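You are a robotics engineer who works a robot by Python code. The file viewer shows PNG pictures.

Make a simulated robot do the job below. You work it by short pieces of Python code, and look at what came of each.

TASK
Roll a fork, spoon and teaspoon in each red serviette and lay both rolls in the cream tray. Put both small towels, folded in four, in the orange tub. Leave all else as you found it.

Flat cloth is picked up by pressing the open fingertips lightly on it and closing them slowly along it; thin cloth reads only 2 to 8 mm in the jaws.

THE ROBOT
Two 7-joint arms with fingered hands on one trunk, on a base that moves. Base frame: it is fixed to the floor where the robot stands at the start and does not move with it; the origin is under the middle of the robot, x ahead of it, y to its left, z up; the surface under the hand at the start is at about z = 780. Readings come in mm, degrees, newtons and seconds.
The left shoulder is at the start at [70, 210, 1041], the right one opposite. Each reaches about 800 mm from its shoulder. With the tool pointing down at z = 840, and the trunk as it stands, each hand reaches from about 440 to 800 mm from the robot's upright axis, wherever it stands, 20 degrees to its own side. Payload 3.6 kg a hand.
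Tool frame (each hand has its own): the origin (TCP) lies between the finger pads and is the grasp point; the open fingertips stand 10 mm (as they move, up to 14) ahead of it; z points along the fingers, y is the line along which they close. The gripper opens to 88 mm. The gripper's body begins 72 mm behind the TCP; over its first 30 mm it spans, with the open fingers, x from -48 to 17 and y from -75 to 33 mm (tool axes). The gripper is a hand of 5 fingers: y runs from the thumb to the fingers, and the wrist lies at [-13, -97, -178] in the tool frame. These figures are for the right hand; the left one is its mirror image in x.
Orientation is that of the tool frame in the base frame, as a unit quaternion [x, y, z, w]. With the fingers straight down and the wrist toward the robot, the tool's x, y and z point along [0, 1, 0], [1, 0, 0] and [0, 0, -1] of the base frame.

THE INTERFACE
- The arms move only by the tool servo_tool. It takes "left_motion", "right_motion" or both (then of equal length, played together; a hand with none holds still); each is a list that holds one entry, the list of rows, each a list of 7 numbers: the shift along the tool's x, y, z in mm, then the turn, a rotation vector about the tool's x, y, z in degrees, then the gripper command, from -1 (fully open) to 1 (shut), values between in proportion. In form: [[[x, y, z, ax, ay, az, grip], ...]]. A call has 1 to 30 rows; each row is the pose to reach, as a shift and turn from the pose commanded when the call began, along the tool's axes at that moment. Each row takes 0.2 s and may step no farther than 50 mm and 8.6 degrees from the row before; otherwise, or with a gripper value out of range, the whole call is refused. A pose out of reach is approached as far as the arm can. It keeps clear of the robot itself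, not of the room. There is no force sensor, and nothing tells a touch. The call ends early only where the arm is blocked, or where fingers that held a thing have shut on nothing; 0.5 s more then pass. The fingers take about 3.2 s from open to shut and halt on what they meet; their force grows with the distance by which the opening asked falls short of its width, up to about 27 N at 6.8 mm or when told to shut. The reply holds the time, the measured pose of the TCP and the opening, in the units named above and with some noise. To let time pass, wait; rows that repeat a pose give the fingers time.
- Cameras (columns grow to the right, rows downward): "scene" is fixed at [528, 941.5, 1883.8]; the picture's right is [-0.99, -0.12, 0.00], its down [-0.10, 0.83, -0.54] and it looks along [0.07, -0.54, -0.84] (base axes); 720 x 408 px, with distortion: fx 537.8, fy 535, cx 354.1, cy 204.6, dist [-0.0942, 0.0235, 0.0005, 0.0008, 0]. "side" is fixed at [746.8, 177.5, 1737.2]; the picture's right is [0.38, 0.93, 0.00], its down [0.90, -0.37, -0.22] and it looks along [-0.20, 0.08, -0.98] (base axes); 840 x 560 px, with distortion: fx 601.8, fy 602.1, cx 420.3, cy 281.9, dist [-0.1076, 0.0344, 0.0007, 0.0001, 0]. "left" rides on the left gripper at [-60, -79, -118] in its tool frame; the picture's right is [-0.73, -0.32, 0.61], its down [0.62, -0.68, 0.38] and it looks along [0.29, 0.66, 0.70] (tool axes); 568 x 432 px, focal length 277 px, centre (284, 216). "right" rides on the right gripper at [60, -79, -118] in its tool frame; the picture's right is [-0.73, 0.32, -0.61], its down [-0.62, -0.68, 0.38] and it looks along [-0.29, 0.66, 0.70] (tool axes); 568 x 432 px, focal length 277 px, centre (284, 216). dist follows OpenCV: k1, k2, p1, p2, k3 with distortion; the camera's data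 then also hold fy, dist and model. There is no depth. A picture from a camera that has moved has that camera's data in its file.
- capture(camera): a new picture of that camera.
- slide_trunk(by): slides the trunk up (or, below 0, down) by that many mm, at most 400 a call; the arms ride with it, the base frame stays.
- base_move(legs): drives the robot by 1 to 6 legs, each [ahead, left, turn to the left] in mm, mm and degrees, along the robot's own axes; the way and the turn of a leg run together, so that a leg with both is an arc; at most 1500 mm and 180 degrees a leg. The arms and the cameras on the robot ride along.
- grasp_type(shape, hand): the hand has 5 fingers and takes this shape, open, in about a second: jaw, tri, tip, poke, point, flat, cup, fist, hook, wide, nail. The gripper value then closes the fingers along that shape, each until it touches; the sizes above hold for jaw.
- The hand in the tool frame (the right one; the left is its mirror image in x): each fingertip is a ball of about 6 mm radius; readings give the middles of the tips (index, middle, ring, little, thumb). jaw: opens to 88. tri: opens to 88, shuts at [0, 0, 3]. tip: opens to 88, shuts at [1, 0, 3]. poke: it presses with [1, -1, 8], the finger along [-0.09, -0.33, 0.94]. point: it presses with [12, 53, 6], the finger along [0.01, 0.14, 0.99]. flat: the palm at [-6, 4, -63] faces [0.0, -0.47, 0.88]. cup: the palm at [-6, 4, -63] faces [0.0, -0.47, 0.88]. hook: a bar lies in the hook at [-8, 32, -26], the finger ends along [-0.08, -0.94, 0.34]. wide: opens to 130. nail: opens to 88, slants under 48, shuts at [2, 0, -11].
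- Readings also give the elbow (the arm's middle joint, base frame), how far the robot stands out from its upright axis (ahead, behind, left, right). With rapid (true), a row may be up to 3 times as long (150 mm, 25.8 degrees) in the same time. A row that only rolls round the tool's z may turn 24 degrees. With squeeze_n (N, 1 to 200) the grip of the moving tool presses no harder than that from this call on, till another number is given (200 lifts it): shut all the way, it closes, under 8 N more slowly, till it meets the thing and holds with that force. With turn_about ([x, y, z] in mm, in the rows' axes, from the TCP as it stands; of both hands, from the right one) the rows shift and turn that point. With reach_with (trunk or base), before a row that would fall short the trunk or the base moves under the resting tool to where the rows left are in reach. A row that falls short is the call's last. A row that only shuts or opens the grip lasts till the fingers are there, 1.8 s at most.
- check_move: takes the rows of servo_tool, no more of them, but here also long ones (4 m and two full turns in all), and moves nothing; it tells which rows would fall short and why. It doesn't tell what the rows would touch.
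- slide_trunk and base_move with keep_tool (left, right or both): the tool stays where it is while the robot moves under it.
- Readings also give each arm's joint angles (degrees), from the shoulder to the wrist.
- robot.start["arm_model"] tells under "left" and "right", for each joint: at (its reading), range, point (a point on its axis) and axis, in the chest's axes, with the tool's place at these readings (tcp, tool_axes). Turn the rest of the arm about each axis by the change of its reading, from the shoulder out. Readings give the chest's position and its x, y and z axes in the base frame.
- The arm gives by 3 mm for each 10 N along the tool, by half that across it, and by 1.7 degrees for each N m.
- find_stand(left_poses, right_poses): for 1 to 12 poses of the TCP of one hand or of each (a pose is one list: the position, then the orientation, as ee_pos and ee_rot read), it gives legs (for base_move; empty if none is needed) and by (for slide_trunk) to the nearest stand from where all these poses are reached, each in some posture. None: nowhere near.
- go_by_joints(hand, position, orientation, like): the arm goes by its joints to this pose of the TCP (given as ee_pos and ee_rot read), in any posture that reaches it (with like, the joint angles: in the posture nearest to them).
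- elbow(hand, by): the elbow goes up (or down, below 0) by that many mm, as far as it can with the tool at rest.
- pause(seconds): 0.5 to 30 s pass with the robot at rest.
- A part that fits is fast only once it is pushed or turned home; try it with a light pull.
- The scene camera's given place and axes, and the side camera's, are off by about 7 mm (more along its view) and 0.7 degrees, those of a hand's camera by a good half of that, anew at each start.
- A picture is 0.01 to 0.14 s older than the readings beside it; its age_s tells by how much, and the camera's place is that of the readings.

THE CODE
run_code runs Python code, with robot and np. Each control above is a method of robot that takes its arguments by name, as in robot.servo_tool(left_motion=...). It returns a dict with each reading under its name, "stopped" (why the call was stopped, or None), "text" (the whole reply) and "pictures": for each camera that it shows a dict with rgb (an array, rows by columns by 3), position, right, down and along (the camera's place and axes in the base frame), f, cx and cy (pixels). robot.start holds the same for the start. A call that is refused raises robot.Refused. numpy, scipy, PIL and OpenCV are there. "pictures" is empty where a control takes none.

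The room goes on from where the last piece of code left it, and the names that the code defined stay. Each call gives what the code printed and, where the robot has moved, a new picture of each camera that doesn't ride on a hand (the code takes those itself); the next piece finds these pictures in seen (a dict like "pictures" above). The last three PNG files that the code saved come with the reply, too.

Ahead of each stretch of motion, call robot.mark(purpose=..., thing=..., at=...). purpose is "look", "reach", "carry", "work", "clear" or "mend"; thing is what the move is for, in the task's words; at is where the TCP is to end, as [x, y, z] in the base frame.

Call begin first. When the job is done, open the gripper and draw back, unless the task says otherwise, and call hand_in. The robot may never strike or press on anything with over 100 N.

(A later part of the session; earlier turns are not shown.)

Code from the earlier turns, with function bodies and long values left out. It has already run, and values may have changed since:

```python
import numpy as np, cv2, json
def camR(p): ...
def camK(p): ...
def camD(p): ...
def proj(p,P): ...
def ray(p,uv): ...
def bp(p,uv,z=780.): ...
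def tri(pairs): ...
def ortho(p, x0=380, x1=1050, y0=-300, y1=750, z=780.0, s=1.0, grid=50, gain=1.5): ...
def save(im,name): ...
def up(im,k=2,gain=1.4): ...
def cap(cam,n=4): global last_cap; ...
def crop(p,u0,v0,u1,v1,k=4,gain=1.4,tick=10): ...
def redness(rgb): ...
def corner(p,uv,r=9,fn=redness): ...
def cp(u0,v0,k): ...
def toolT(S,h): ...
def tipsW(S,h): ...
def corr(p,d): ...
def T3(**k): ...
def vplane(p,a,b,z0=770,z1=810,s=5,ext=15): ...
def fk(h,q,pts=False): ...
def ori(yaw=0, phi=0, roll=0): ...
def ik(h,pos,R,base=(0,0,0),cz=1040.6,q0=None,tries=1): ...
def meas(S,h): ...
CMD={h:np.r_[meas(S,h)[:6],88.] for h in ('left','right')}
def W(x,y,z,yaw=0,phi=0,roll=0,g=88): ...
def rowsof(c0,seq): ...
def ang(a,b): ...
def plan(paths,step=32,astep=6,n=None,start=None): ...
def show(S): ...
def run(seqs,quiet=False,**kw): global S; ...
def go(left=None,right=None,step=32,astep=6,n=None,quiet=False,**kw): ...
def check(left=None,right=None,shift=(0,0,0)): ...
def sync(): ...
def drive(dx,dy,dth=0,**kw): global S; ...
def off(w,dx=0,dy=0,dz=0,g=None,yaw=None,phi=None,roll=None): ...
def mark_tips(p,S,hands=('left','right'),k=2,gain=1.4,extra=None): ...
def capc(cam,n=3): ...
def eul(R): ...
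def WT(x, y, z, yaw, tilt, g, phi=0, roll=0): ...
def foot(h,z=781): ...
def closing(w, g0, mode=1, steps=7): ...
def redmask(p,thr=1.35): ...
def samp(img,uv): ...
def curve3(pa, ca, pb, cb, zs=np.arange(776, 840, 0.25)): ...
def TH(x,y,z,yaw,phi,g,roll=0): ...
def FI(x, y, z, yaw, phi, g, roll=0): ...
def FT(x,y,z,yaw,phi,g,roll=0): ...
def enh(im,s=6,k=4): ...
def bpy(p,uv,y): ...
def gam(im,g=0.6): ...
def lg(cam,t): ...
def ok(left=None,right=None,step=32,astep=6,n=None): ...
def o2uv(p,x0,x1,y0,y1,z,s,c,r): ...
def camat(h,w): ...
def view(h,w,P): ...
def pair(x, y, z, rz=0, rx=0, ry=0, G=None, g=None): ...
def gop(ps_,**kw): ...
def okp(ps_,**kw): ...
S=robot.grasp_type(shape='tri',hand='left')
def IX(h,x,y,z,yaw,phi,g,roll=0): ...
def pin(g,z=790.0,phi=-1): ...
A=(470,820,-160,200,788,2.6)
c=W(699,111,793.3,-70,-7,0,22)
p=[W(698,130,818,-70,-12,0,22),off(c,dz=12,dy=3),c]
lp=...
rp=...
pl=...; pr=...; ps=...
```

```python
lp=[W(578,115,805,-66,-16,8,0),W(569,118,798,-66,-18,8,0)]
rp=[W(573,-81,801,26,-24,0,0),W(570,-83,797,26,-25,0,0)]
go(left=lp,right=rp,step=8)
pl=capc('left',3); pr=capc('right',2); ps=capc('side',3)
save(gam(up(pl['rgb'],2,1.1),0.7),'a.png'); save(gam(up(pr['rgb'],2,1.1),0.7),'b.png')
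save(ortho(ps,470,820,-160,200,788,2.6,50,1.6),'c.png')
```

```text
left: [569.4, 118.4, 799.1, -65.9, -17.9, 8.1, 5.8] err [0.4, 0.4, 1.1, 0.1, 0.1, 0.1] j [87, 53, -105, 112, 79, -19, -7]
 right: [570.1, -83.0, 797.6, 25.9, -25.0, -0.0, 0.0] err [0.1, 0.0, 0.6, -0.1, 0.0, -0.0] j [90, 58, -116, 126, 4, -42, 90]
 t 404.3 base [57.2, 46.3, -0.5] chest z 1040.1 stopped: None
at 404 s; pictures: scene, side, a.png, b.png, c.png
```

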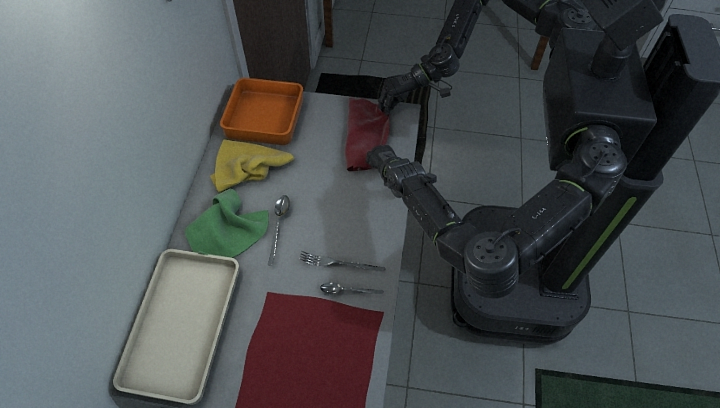

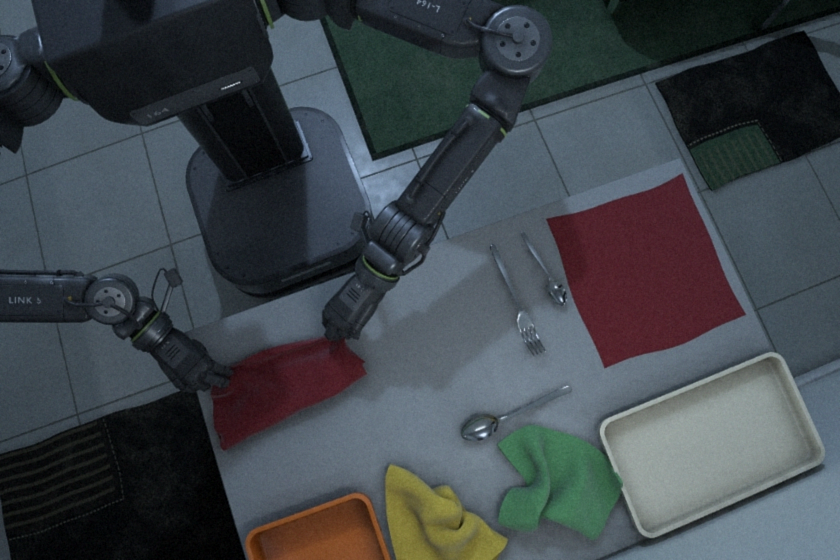

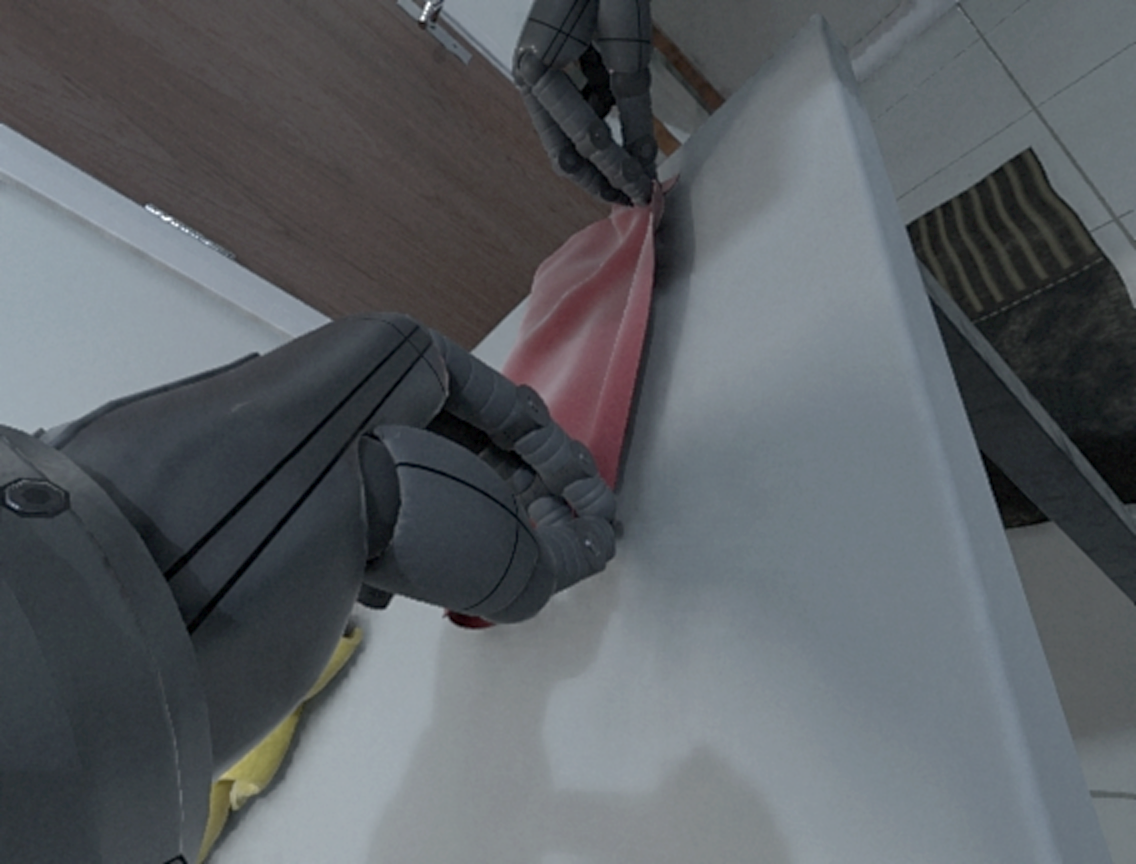

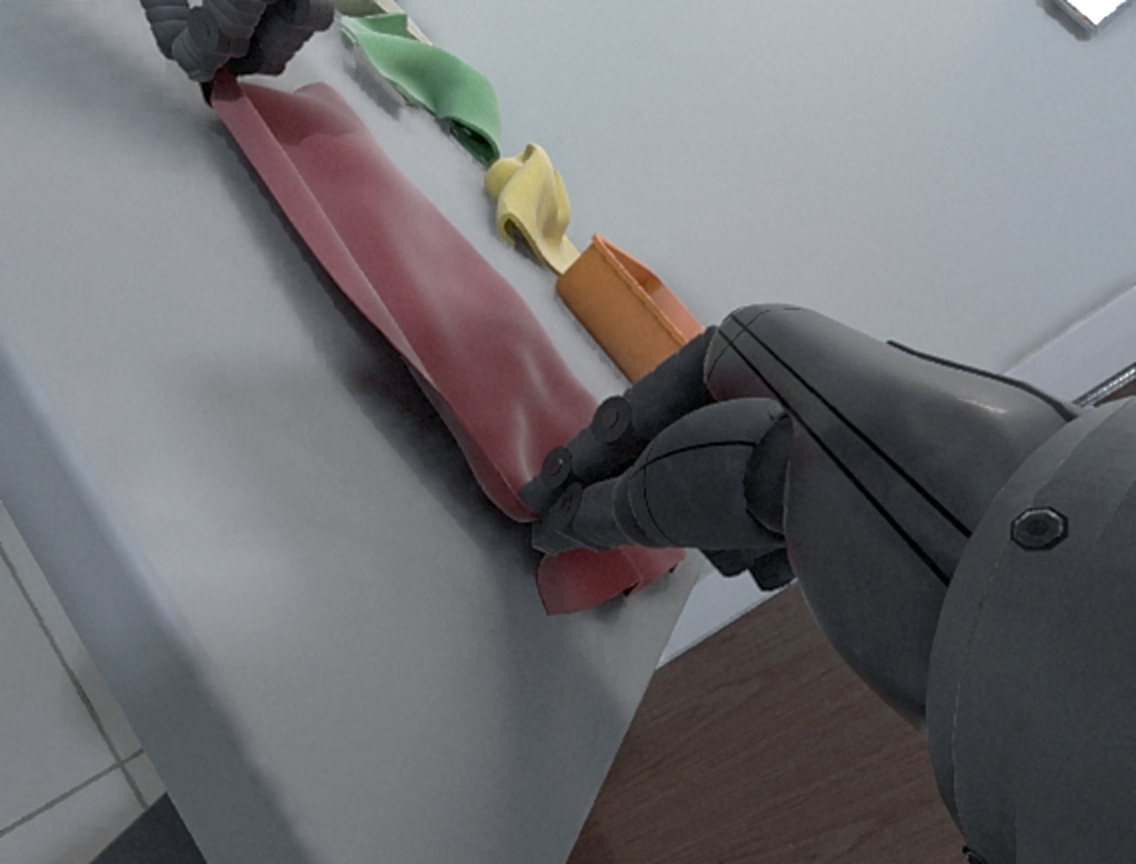

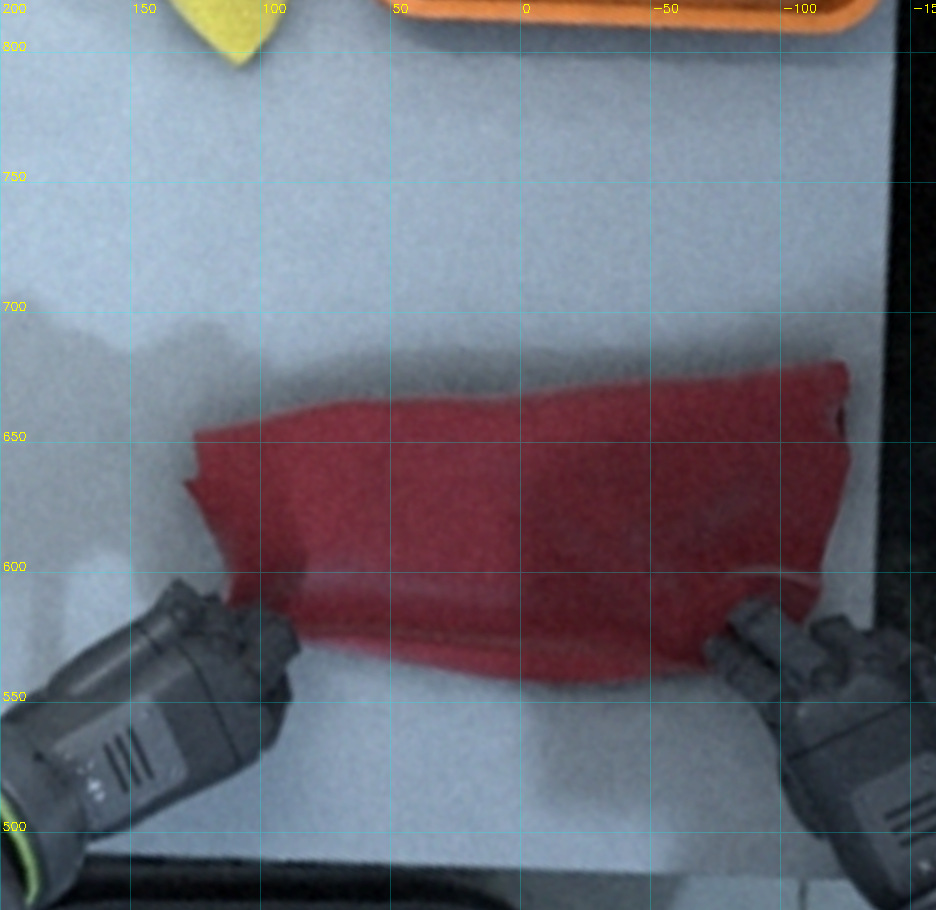

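```python
lp=[W(562,120,810,-66,-18,10,0),W(553,119,800,-66,-20,10,0),W(551,119,795,-66,-20,10,0)]
rp=[W(563,-83,809,26,-26,0,0),W(556,-83,799,26,-28,0,0),W(555,-83,794.5,26,-28,0,0)]
if ok(left=lp,right=rp):
    go(left=lp,right=rp,step=7,quiet=True)
    pr=capc('right',2); save(gam(up(pr['rgb'],2,1.1),0.7),'b.png')
    robot.mark(purpose="clear",thing="red serviette roll 1",at=[560,130,850])
    L=CMD['left'].copy(); R_=CMD['right'].copy()
    run({'left':np.array([off(L,g=8),off(L,dx=-2,dy=3,dz=3,g=16),off(L,dx=-5,dy=8,dz=6,g=22),off(L,dx=-6,dy=14,dz=20,g=26,roll=5),off(L,dx=0,dy=18,dz=48,g=30,roll=0)]),
         'right':np.array([off(R_,dz=2,g=8),off(R_,dx=-4,dy=-2,dz=4,g=16),off(R_,dx=-10,dy=-5,dz=8,g=22),off(R_,dx=-12,dy=-10,dz=22,g=26,phi=-24),off(R_,dx=-4,dy=-22,dz=50,g=30,phi=-18)])},squeeze_n=6)
    pl=capc('left',3); pr=capc('right',2); ps=capc('side',3); pc=capc('scene',3)
    save(np.hstack([gam(up(pl['rgb'],1.3,1.1),0.7),gam(up(pr['rgb'],1.3,1.1),0.7)]),'a.png')
    save(ortho(ps,470,820,-160,200,788,2.6,50,1.6),'c.png')
```

```text
left: [551.4, 137.6, 843.8, -65.8, -19.8, 0.1, 30.8] err [0.4, 0.6, 0.8, 0.2, 0.2, 0.1] j [92, 59, -104, 114, 106, -23, -25]
 right: [551.4, -104.7, 845.1, 25.8, -17.8, 0.2, 28.6] err [0.4, 0.3, 0.6, -0.2, 0.2, 0.2] j [106, 62, -120, 131, 29, -41, 75]
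 t 407.7 base [57.2, 46.3, -0.5] chest z 1042.1 stopped: None
at 408 s; pictures: scene, side, b.png, a.png, c.png
```

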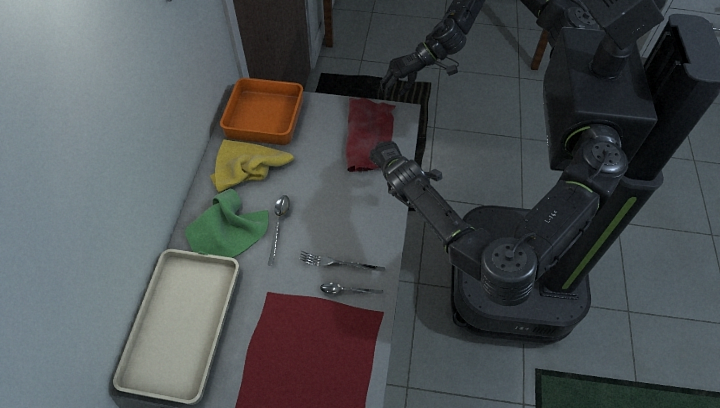

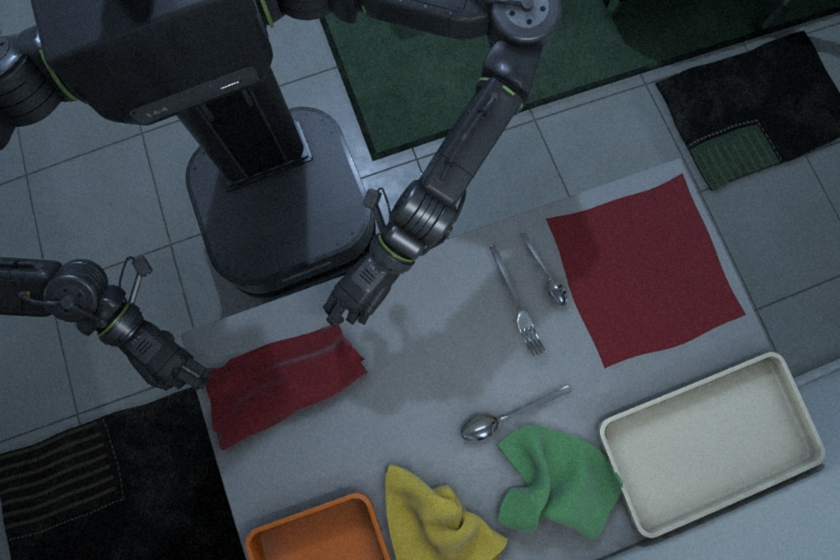

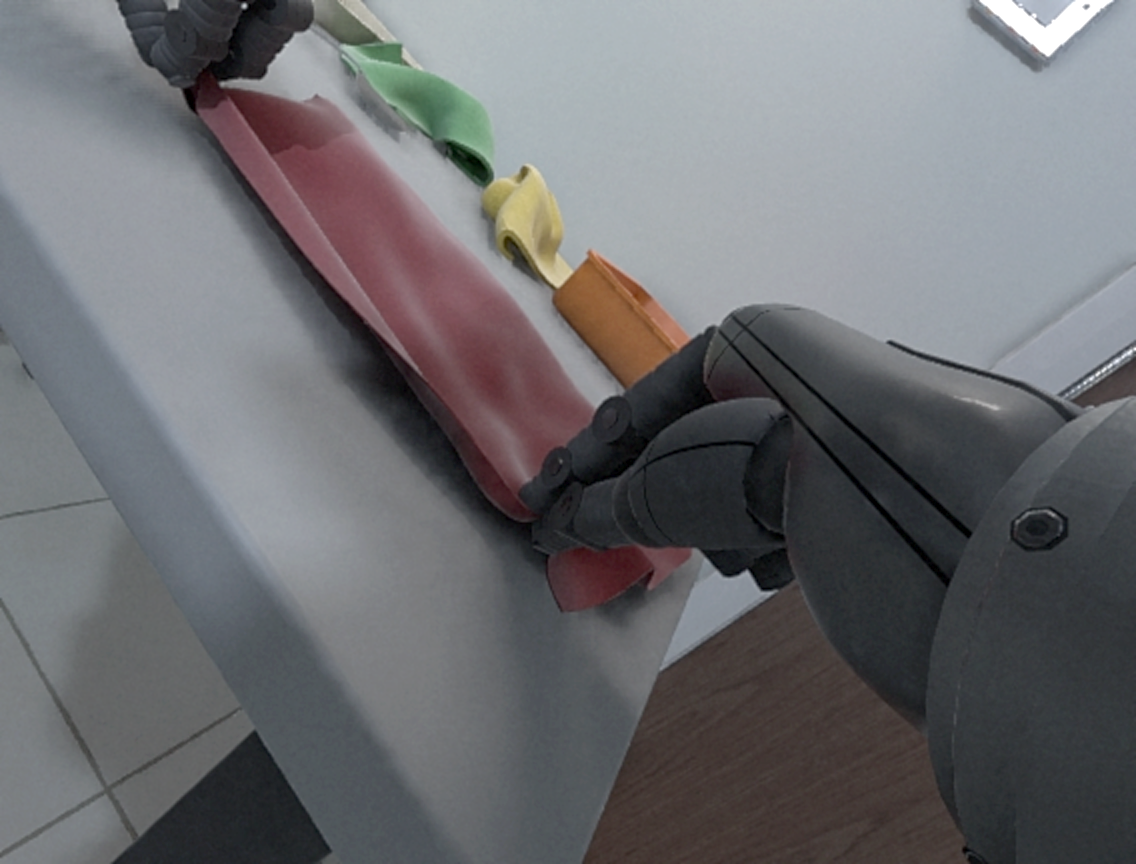

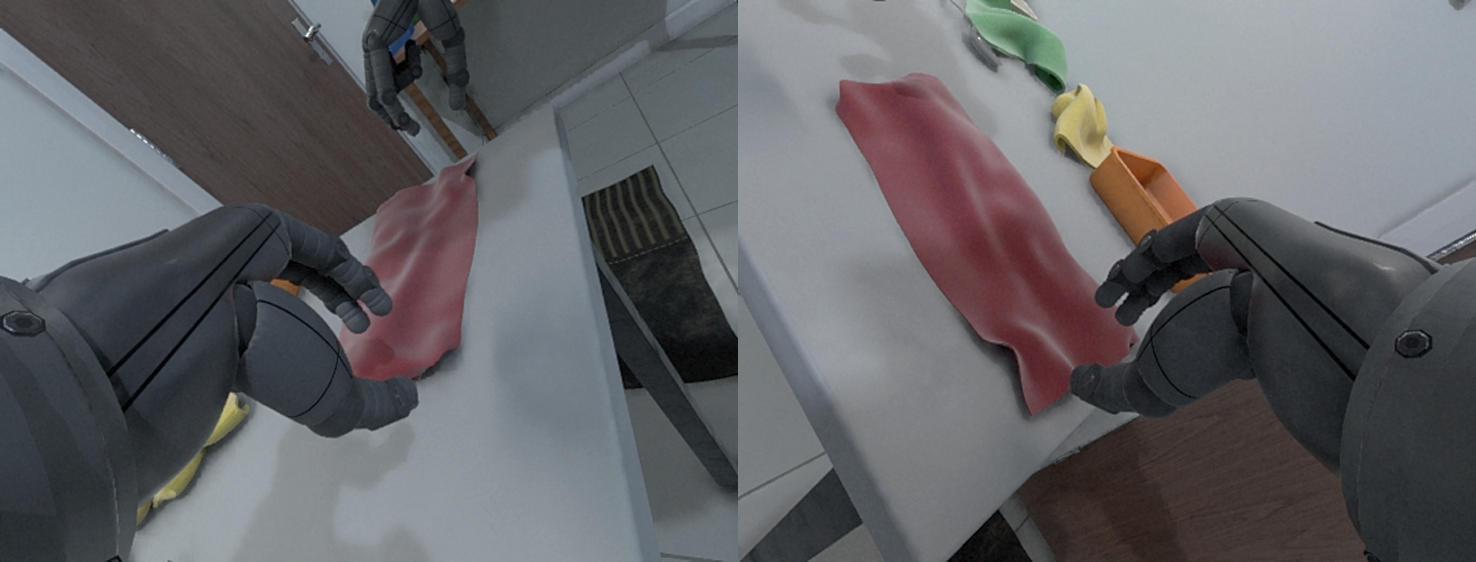

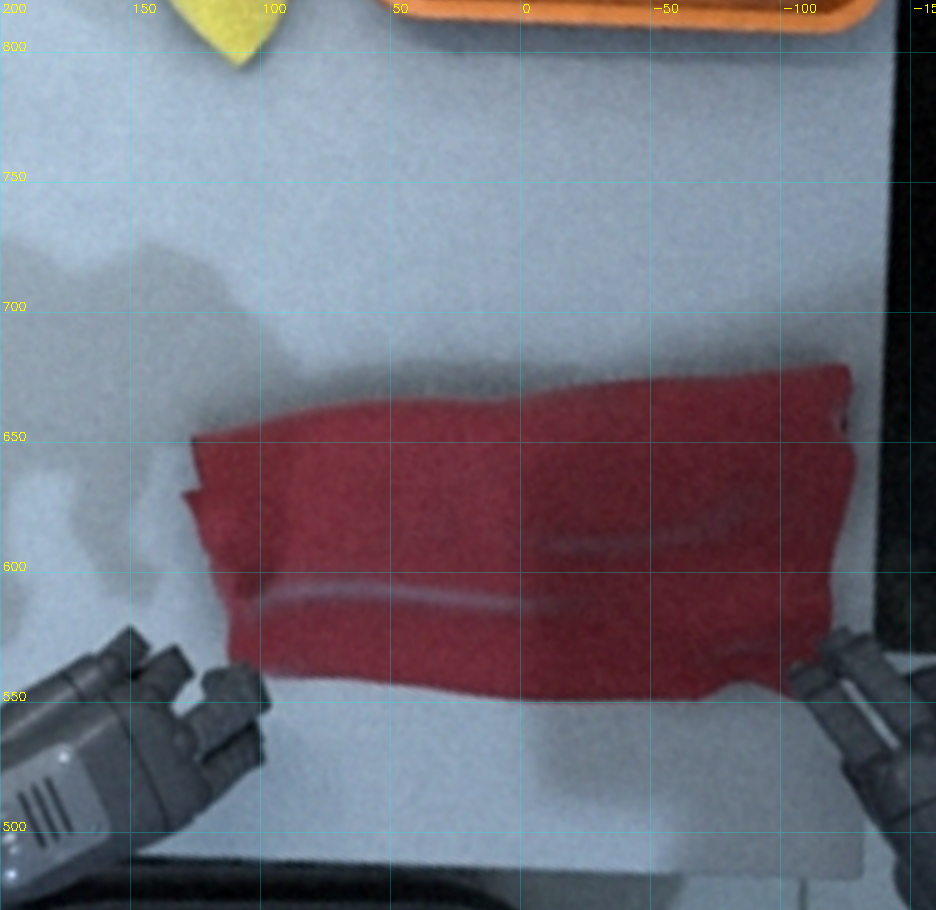

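```python
gl=W(642,22,791.5,2,-1,0,60); gr=W(652,-72,795,14,-2,32,56)
GT={'left':gl,'right':gr}
qs={'left':S['left_joint angles'],'right':S['right_joint angles']}
q00={'left':[104,16,-118,99,59,-55,85],'right':[87,53,-105,110,46,-32,94]}
for b in [(215,540,0),(230,480,0),(250,420,0),(250,400,10)]:
    out=[]
    for P_ in [pair(990,603,880,-5,0,-10,G=GT),pair(960,603,835,-5,0,-20,G=GT),pair(912,603,800,-5,0,-5,G=GT),pair(642+b[0]-57,22+b[1]-46,890,0,0,0,G=GT)]:
        out.append([ik(h,P_[h][:3],ori(*P_[h][3:6]),b,1041,q00[h])[1] for h in ('left','right')])
    print(b,np.array(out).tolist())
P_=pair(990,603,880,-5,0,-10,G=GT)
for h in P_: print(ik(h,P_[h][:3],ori(*P_[h][3:6]),(230,480,0),1041,q00[h]))
pcs=lg('scene',0) if False else None
save(np.hstack([gam(crop(pc,430,190,610,350,4,1.2),0.6)]),'a.png')
```

```text
(215, 540, 0) [[0.0, 0.4], [0.0, 0.0], [0.0, 0.0], [0.0, 0.0]]
(230, 480, 0) [[0.0, 0.0], [0.0, 0.0], [0.0, 0.0], [0.0, 0.0]]
(250, 420, 0) [[0.0, 0.0], [0.0, 0.0], [0.0, 0.0], [0.0, 0.0]]
(250, 400, 10) [[0.0, 0.0], [0.0, 0.0], [0.0, 0.0], [0.0, 0.0]]
(array([ 89.,  17., -89.,  50.,  60., -50.,  41.]), np.float64(0.0))
(array([ 85.,   1., -81.,  26.,  98., -35.,  15.]), np.float64(0.0))
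at 408 s; pictures: a.png
```

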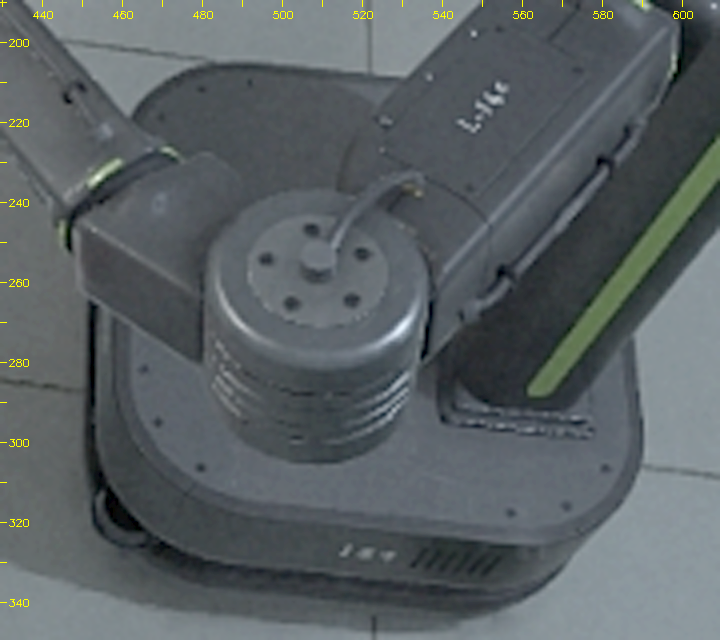

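```python
gl=W(643,21,791.3,4,-1,0,60); gr=W(652,-74,794.3,12,-4,31,56)
lp=[W(600,85,852,-32,-10,0,48),off(gl,dz=42,dy=3),gl]
rp=[W(605,-108,850,20,-12,16,46),off(gr,dz=40,dy=-18),gr]
robot.mark(purpose="reach",thing="red serviette roll 1",at=gl[:3].tolist())
if ok(left=lp,right=rp):
    go(left=lp,right=rp,step=[30,30,11],astep=7,squeeze_n=7)
    pl=capc('left',2); pr=capc('right',2); ps=capc('side',3); pc=capc('scene',3)
    save(gam(mark_tips(pl,S,k=2,gain=1.1),0.7),'a.png'); save(gam(mark_tips(pr,S,k=2,gain=1.1),0.7),'b.png')
    save(gam(crop(pc,320,70,420,190,8,1.2),0.7),'c.png')
```

```text
left: [643.8, 21.8, 792.3, 4.0, -1.2, 0.0, 57.1] err [0.8, 0.8, 1.0, -0.0, -0.2, 0.0] j [97, 11, -111, 88, 57, -68, 94]
 right: [651.9, -74.0, 795.1, 12.1, -3.7, 31.2, 55.4] err [-0.1, 0.0, 0.8, 0.1, 0.3, 0.2] j [98, 45, -121, 95, 82, -16, 57]
 t 412.3 base [57.2, 46.3, -0.5] chest z 1039.5 stopped: None
at 413 s; pictures: scene, side, a.png, b.png, c.png
```

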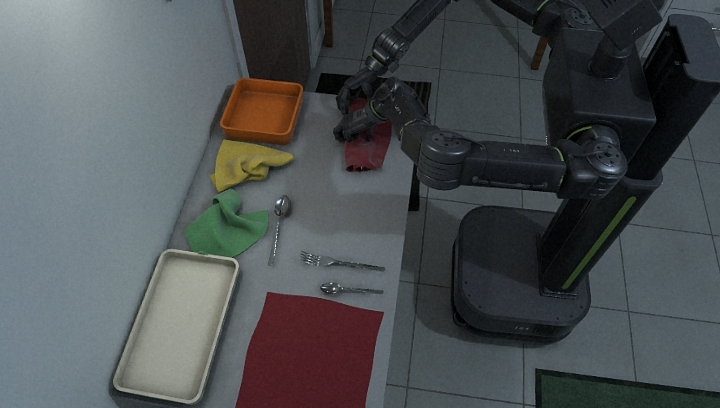

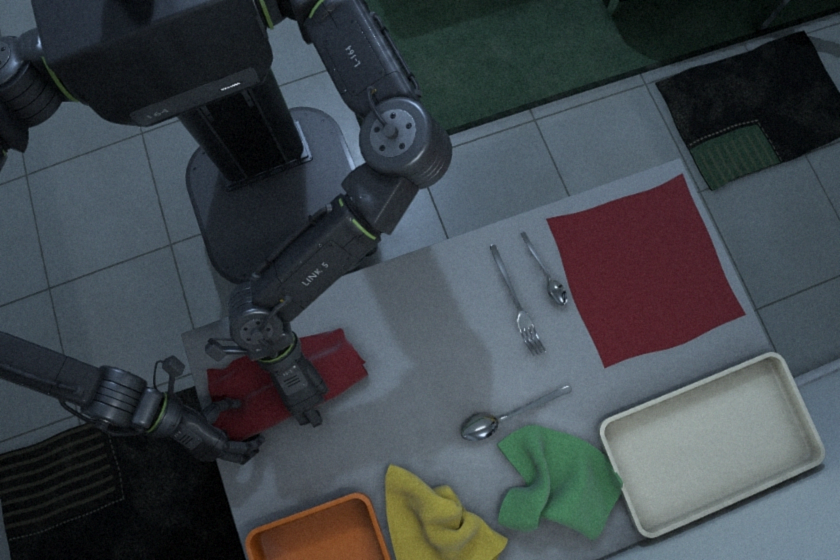

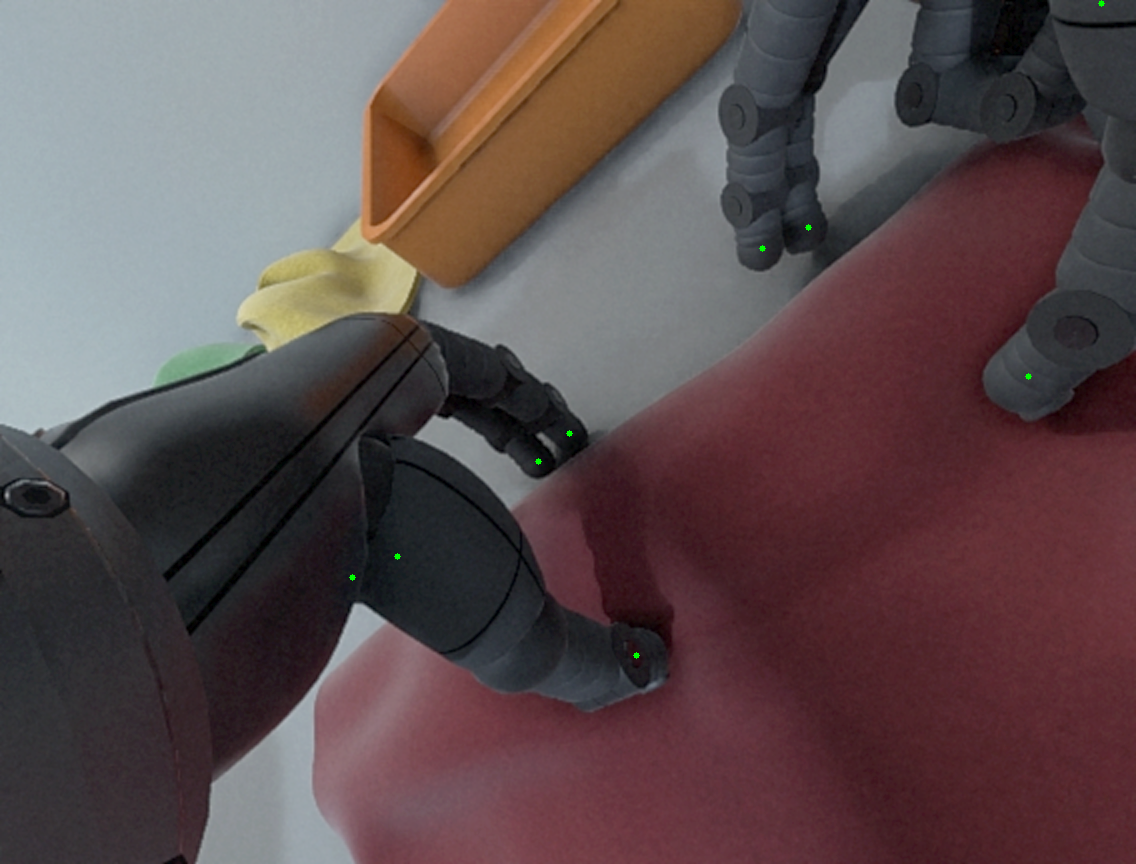

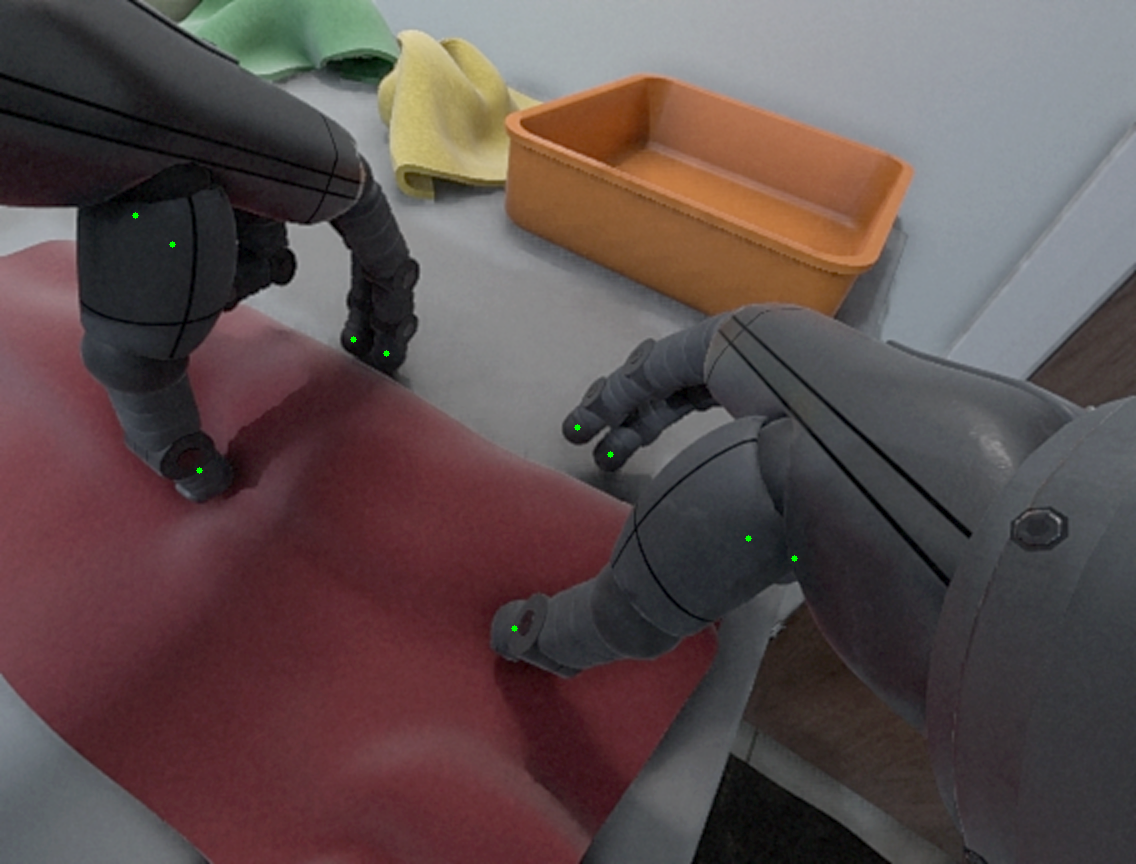

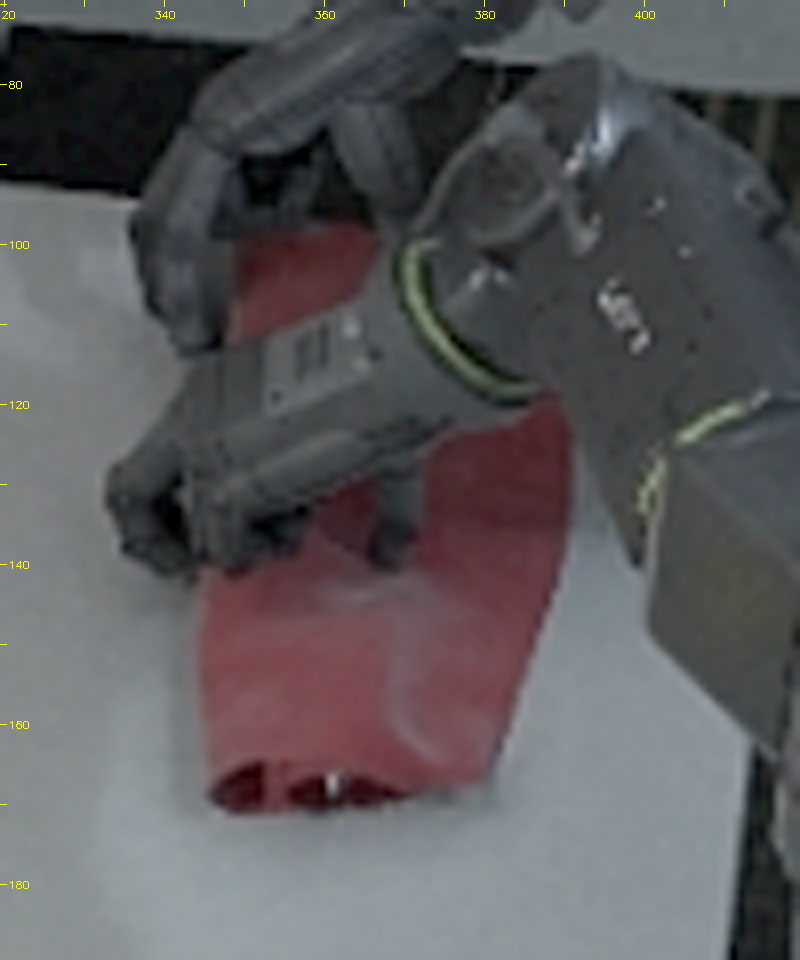

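```python
gs=[52,45,38,31,24,17,10,4,0,0,0,0,0,0,0,0]
L=np.array([off(gl,g=g,dz=-0.3) for g in gs]); R_=np.array([off(gr,g=g) for g in gs])
run({'left':L,'right':R_},squeeze_n=7)
print(S['left_fingertips'],S['right_fingertips'])
pl=capc('left',2); pr=capc('right',2); ps=capc('side',3); pc=capc('scene',3)
save(gam(mark_tips(pl,S,k=2,gain=1.1),0.7),'a.png'); save(gam(mark_tips(pr,S,k=2,gain=1.1),0.7),'b.png')
save(gam(crop(pc,320,70,420,190,8,1.2),0.7),'c.png')
```

```text
left: [643.6, 21.9, 791.6, 4.0, -1.2, 0.0, 14.5] err [0.6, 0.9, 0.6, -0.0, -0.2, 0.0] j [96, 11, -111, 88, 56, -67, 94]
 right: [652.0, -74.2, 795.5, 12.1, -3.7, 31.2, 11.1] err [0.0, -0.2, 1.2, 0.1, 0.3, 0.2] j [98, 45, -121, 95, 83, -16, 56]
 t 416.8 base [57.2, 46.3, -0.5] chest z 1039.5 stopped: None
[[-6.8, 11.4, 1.3], [7.9, 10.9, 2.3], [21.6, -4.7, -55.0], [31.2, -5.5, -58.8], [-0.9, -6.1, -0.8]] [[7.2, 9.2, 2.0], [-7.0, 8.8, 2.2], [-21.1, -2.7, -54.6], [-31.2, -5.0, -57.9], [1.5, -6.5, 0.8]]
at 418 s; pictures: scene, side, a.png, b.png, c.png
```

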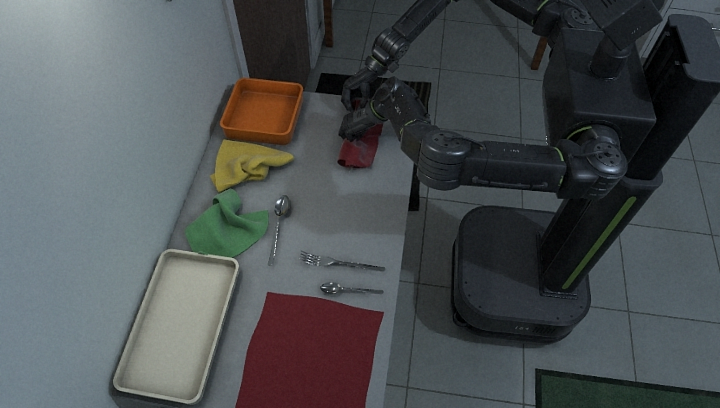

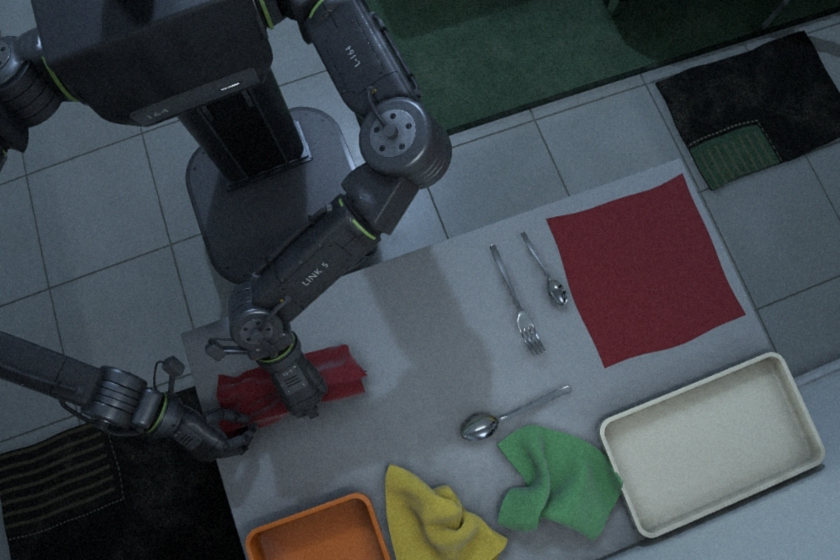

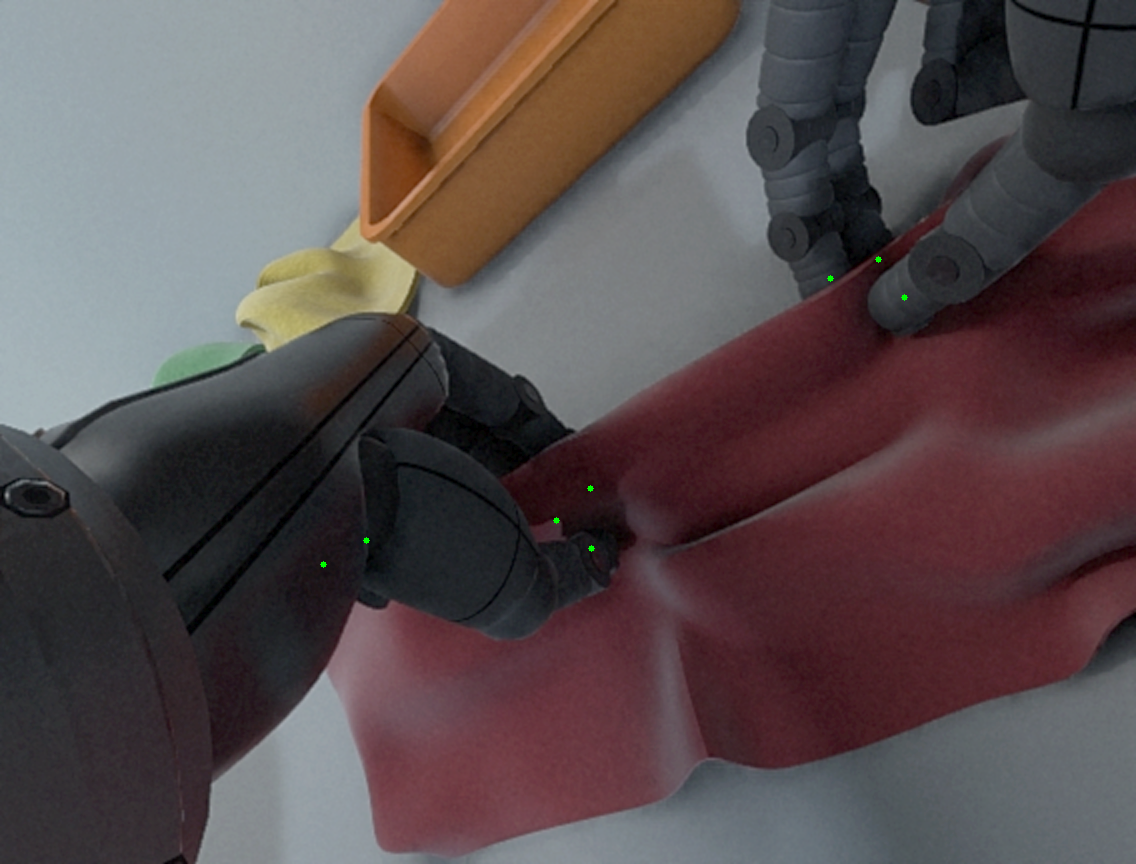

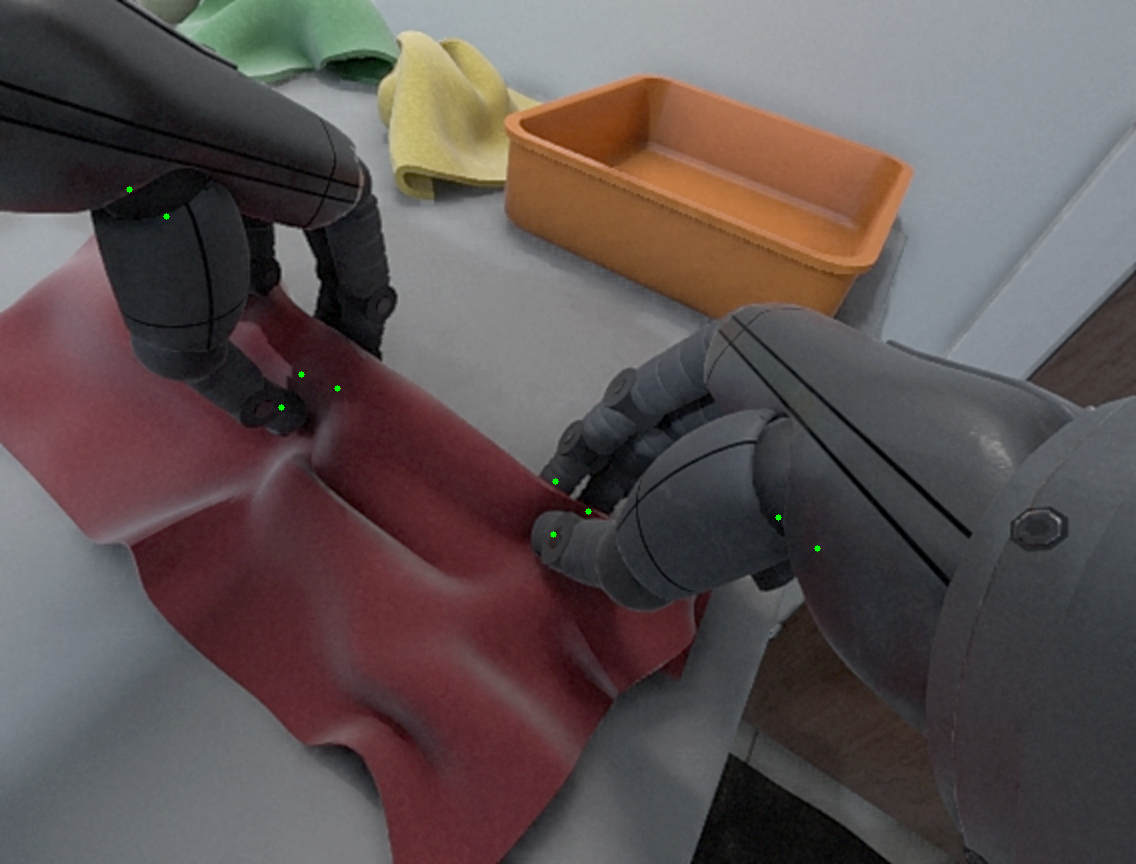

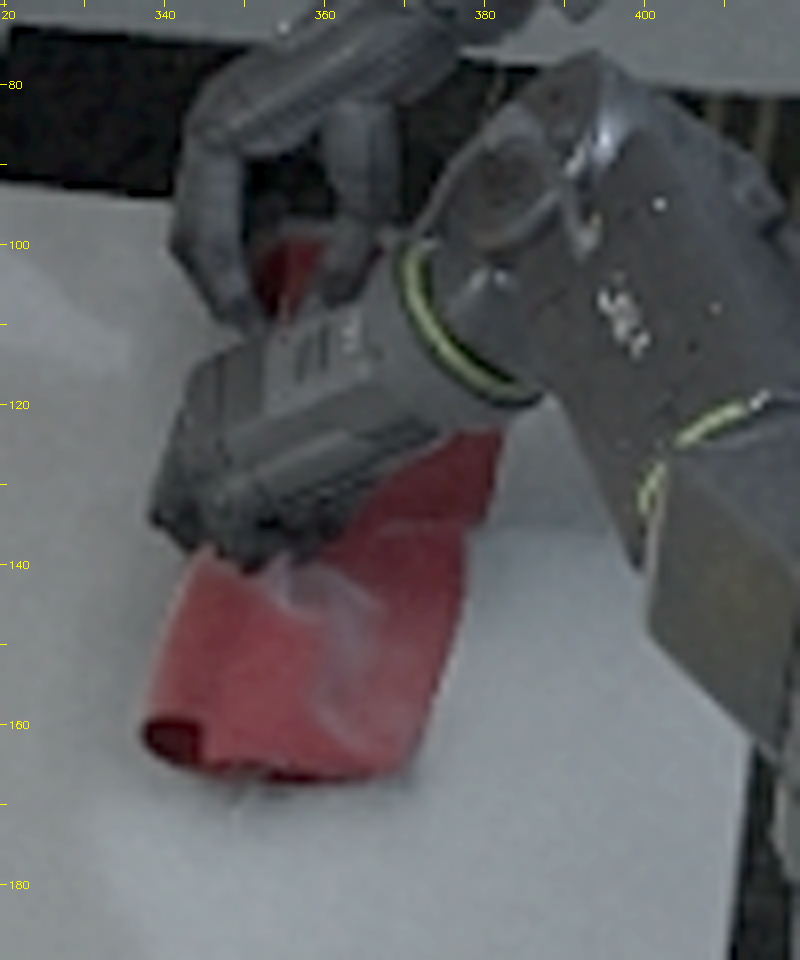

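```python
G0={h:CMD[h].copy() for h in CMD}
robot.mark(purpose="carry",thing="red serviette roll 1",at=[915,603,800])
path=[pair(645,22,812,-1,0),pair(652,26,850,-3,0),pair(660,32,882,-5,0)]
if okp(path):
    gop(path,step=[7,12,14],astep=3)
    pl=capc('left',2); pr=capc('right',2); ps=capc('side',3); pc=capc('scene',3)
    save(np.hstack([gam(up(pr['rgb'],1.3,1.1),0.7),gam(up(pl['rgb'],1.3,1.1),0.7)]),'a.png')
    save(gam(crop(pc,300,40,410,180,7,1.2),0.7),'b.png')
    save(gam(crop(ps,180,290,400,480,5,1.2),0.7),'c.png')
```

```text
left: [659.7, 32.8, 882.8, -1.0, -1.0, 0.3, 9.9] err [-0.3, 0.8, 0.8, 0.0, 0.0, 0.3] j [104, 15, -106, 87, 66, -68, 79]
 right: [661.0, -63.1, 885.8, 6.6, -3.6, 30.9, 6.6] err [0.3, 0.3, 0.5, -0.4, 0.4, -0.1] j [107, 45, -116, 99, 81, -28, 67]
 t 421.4 base [57.2, 46.3, -0.5] chest z 1040.2 stopped: None
at 423 s; pictures: scene, side, a.png, b.png, c.png
```

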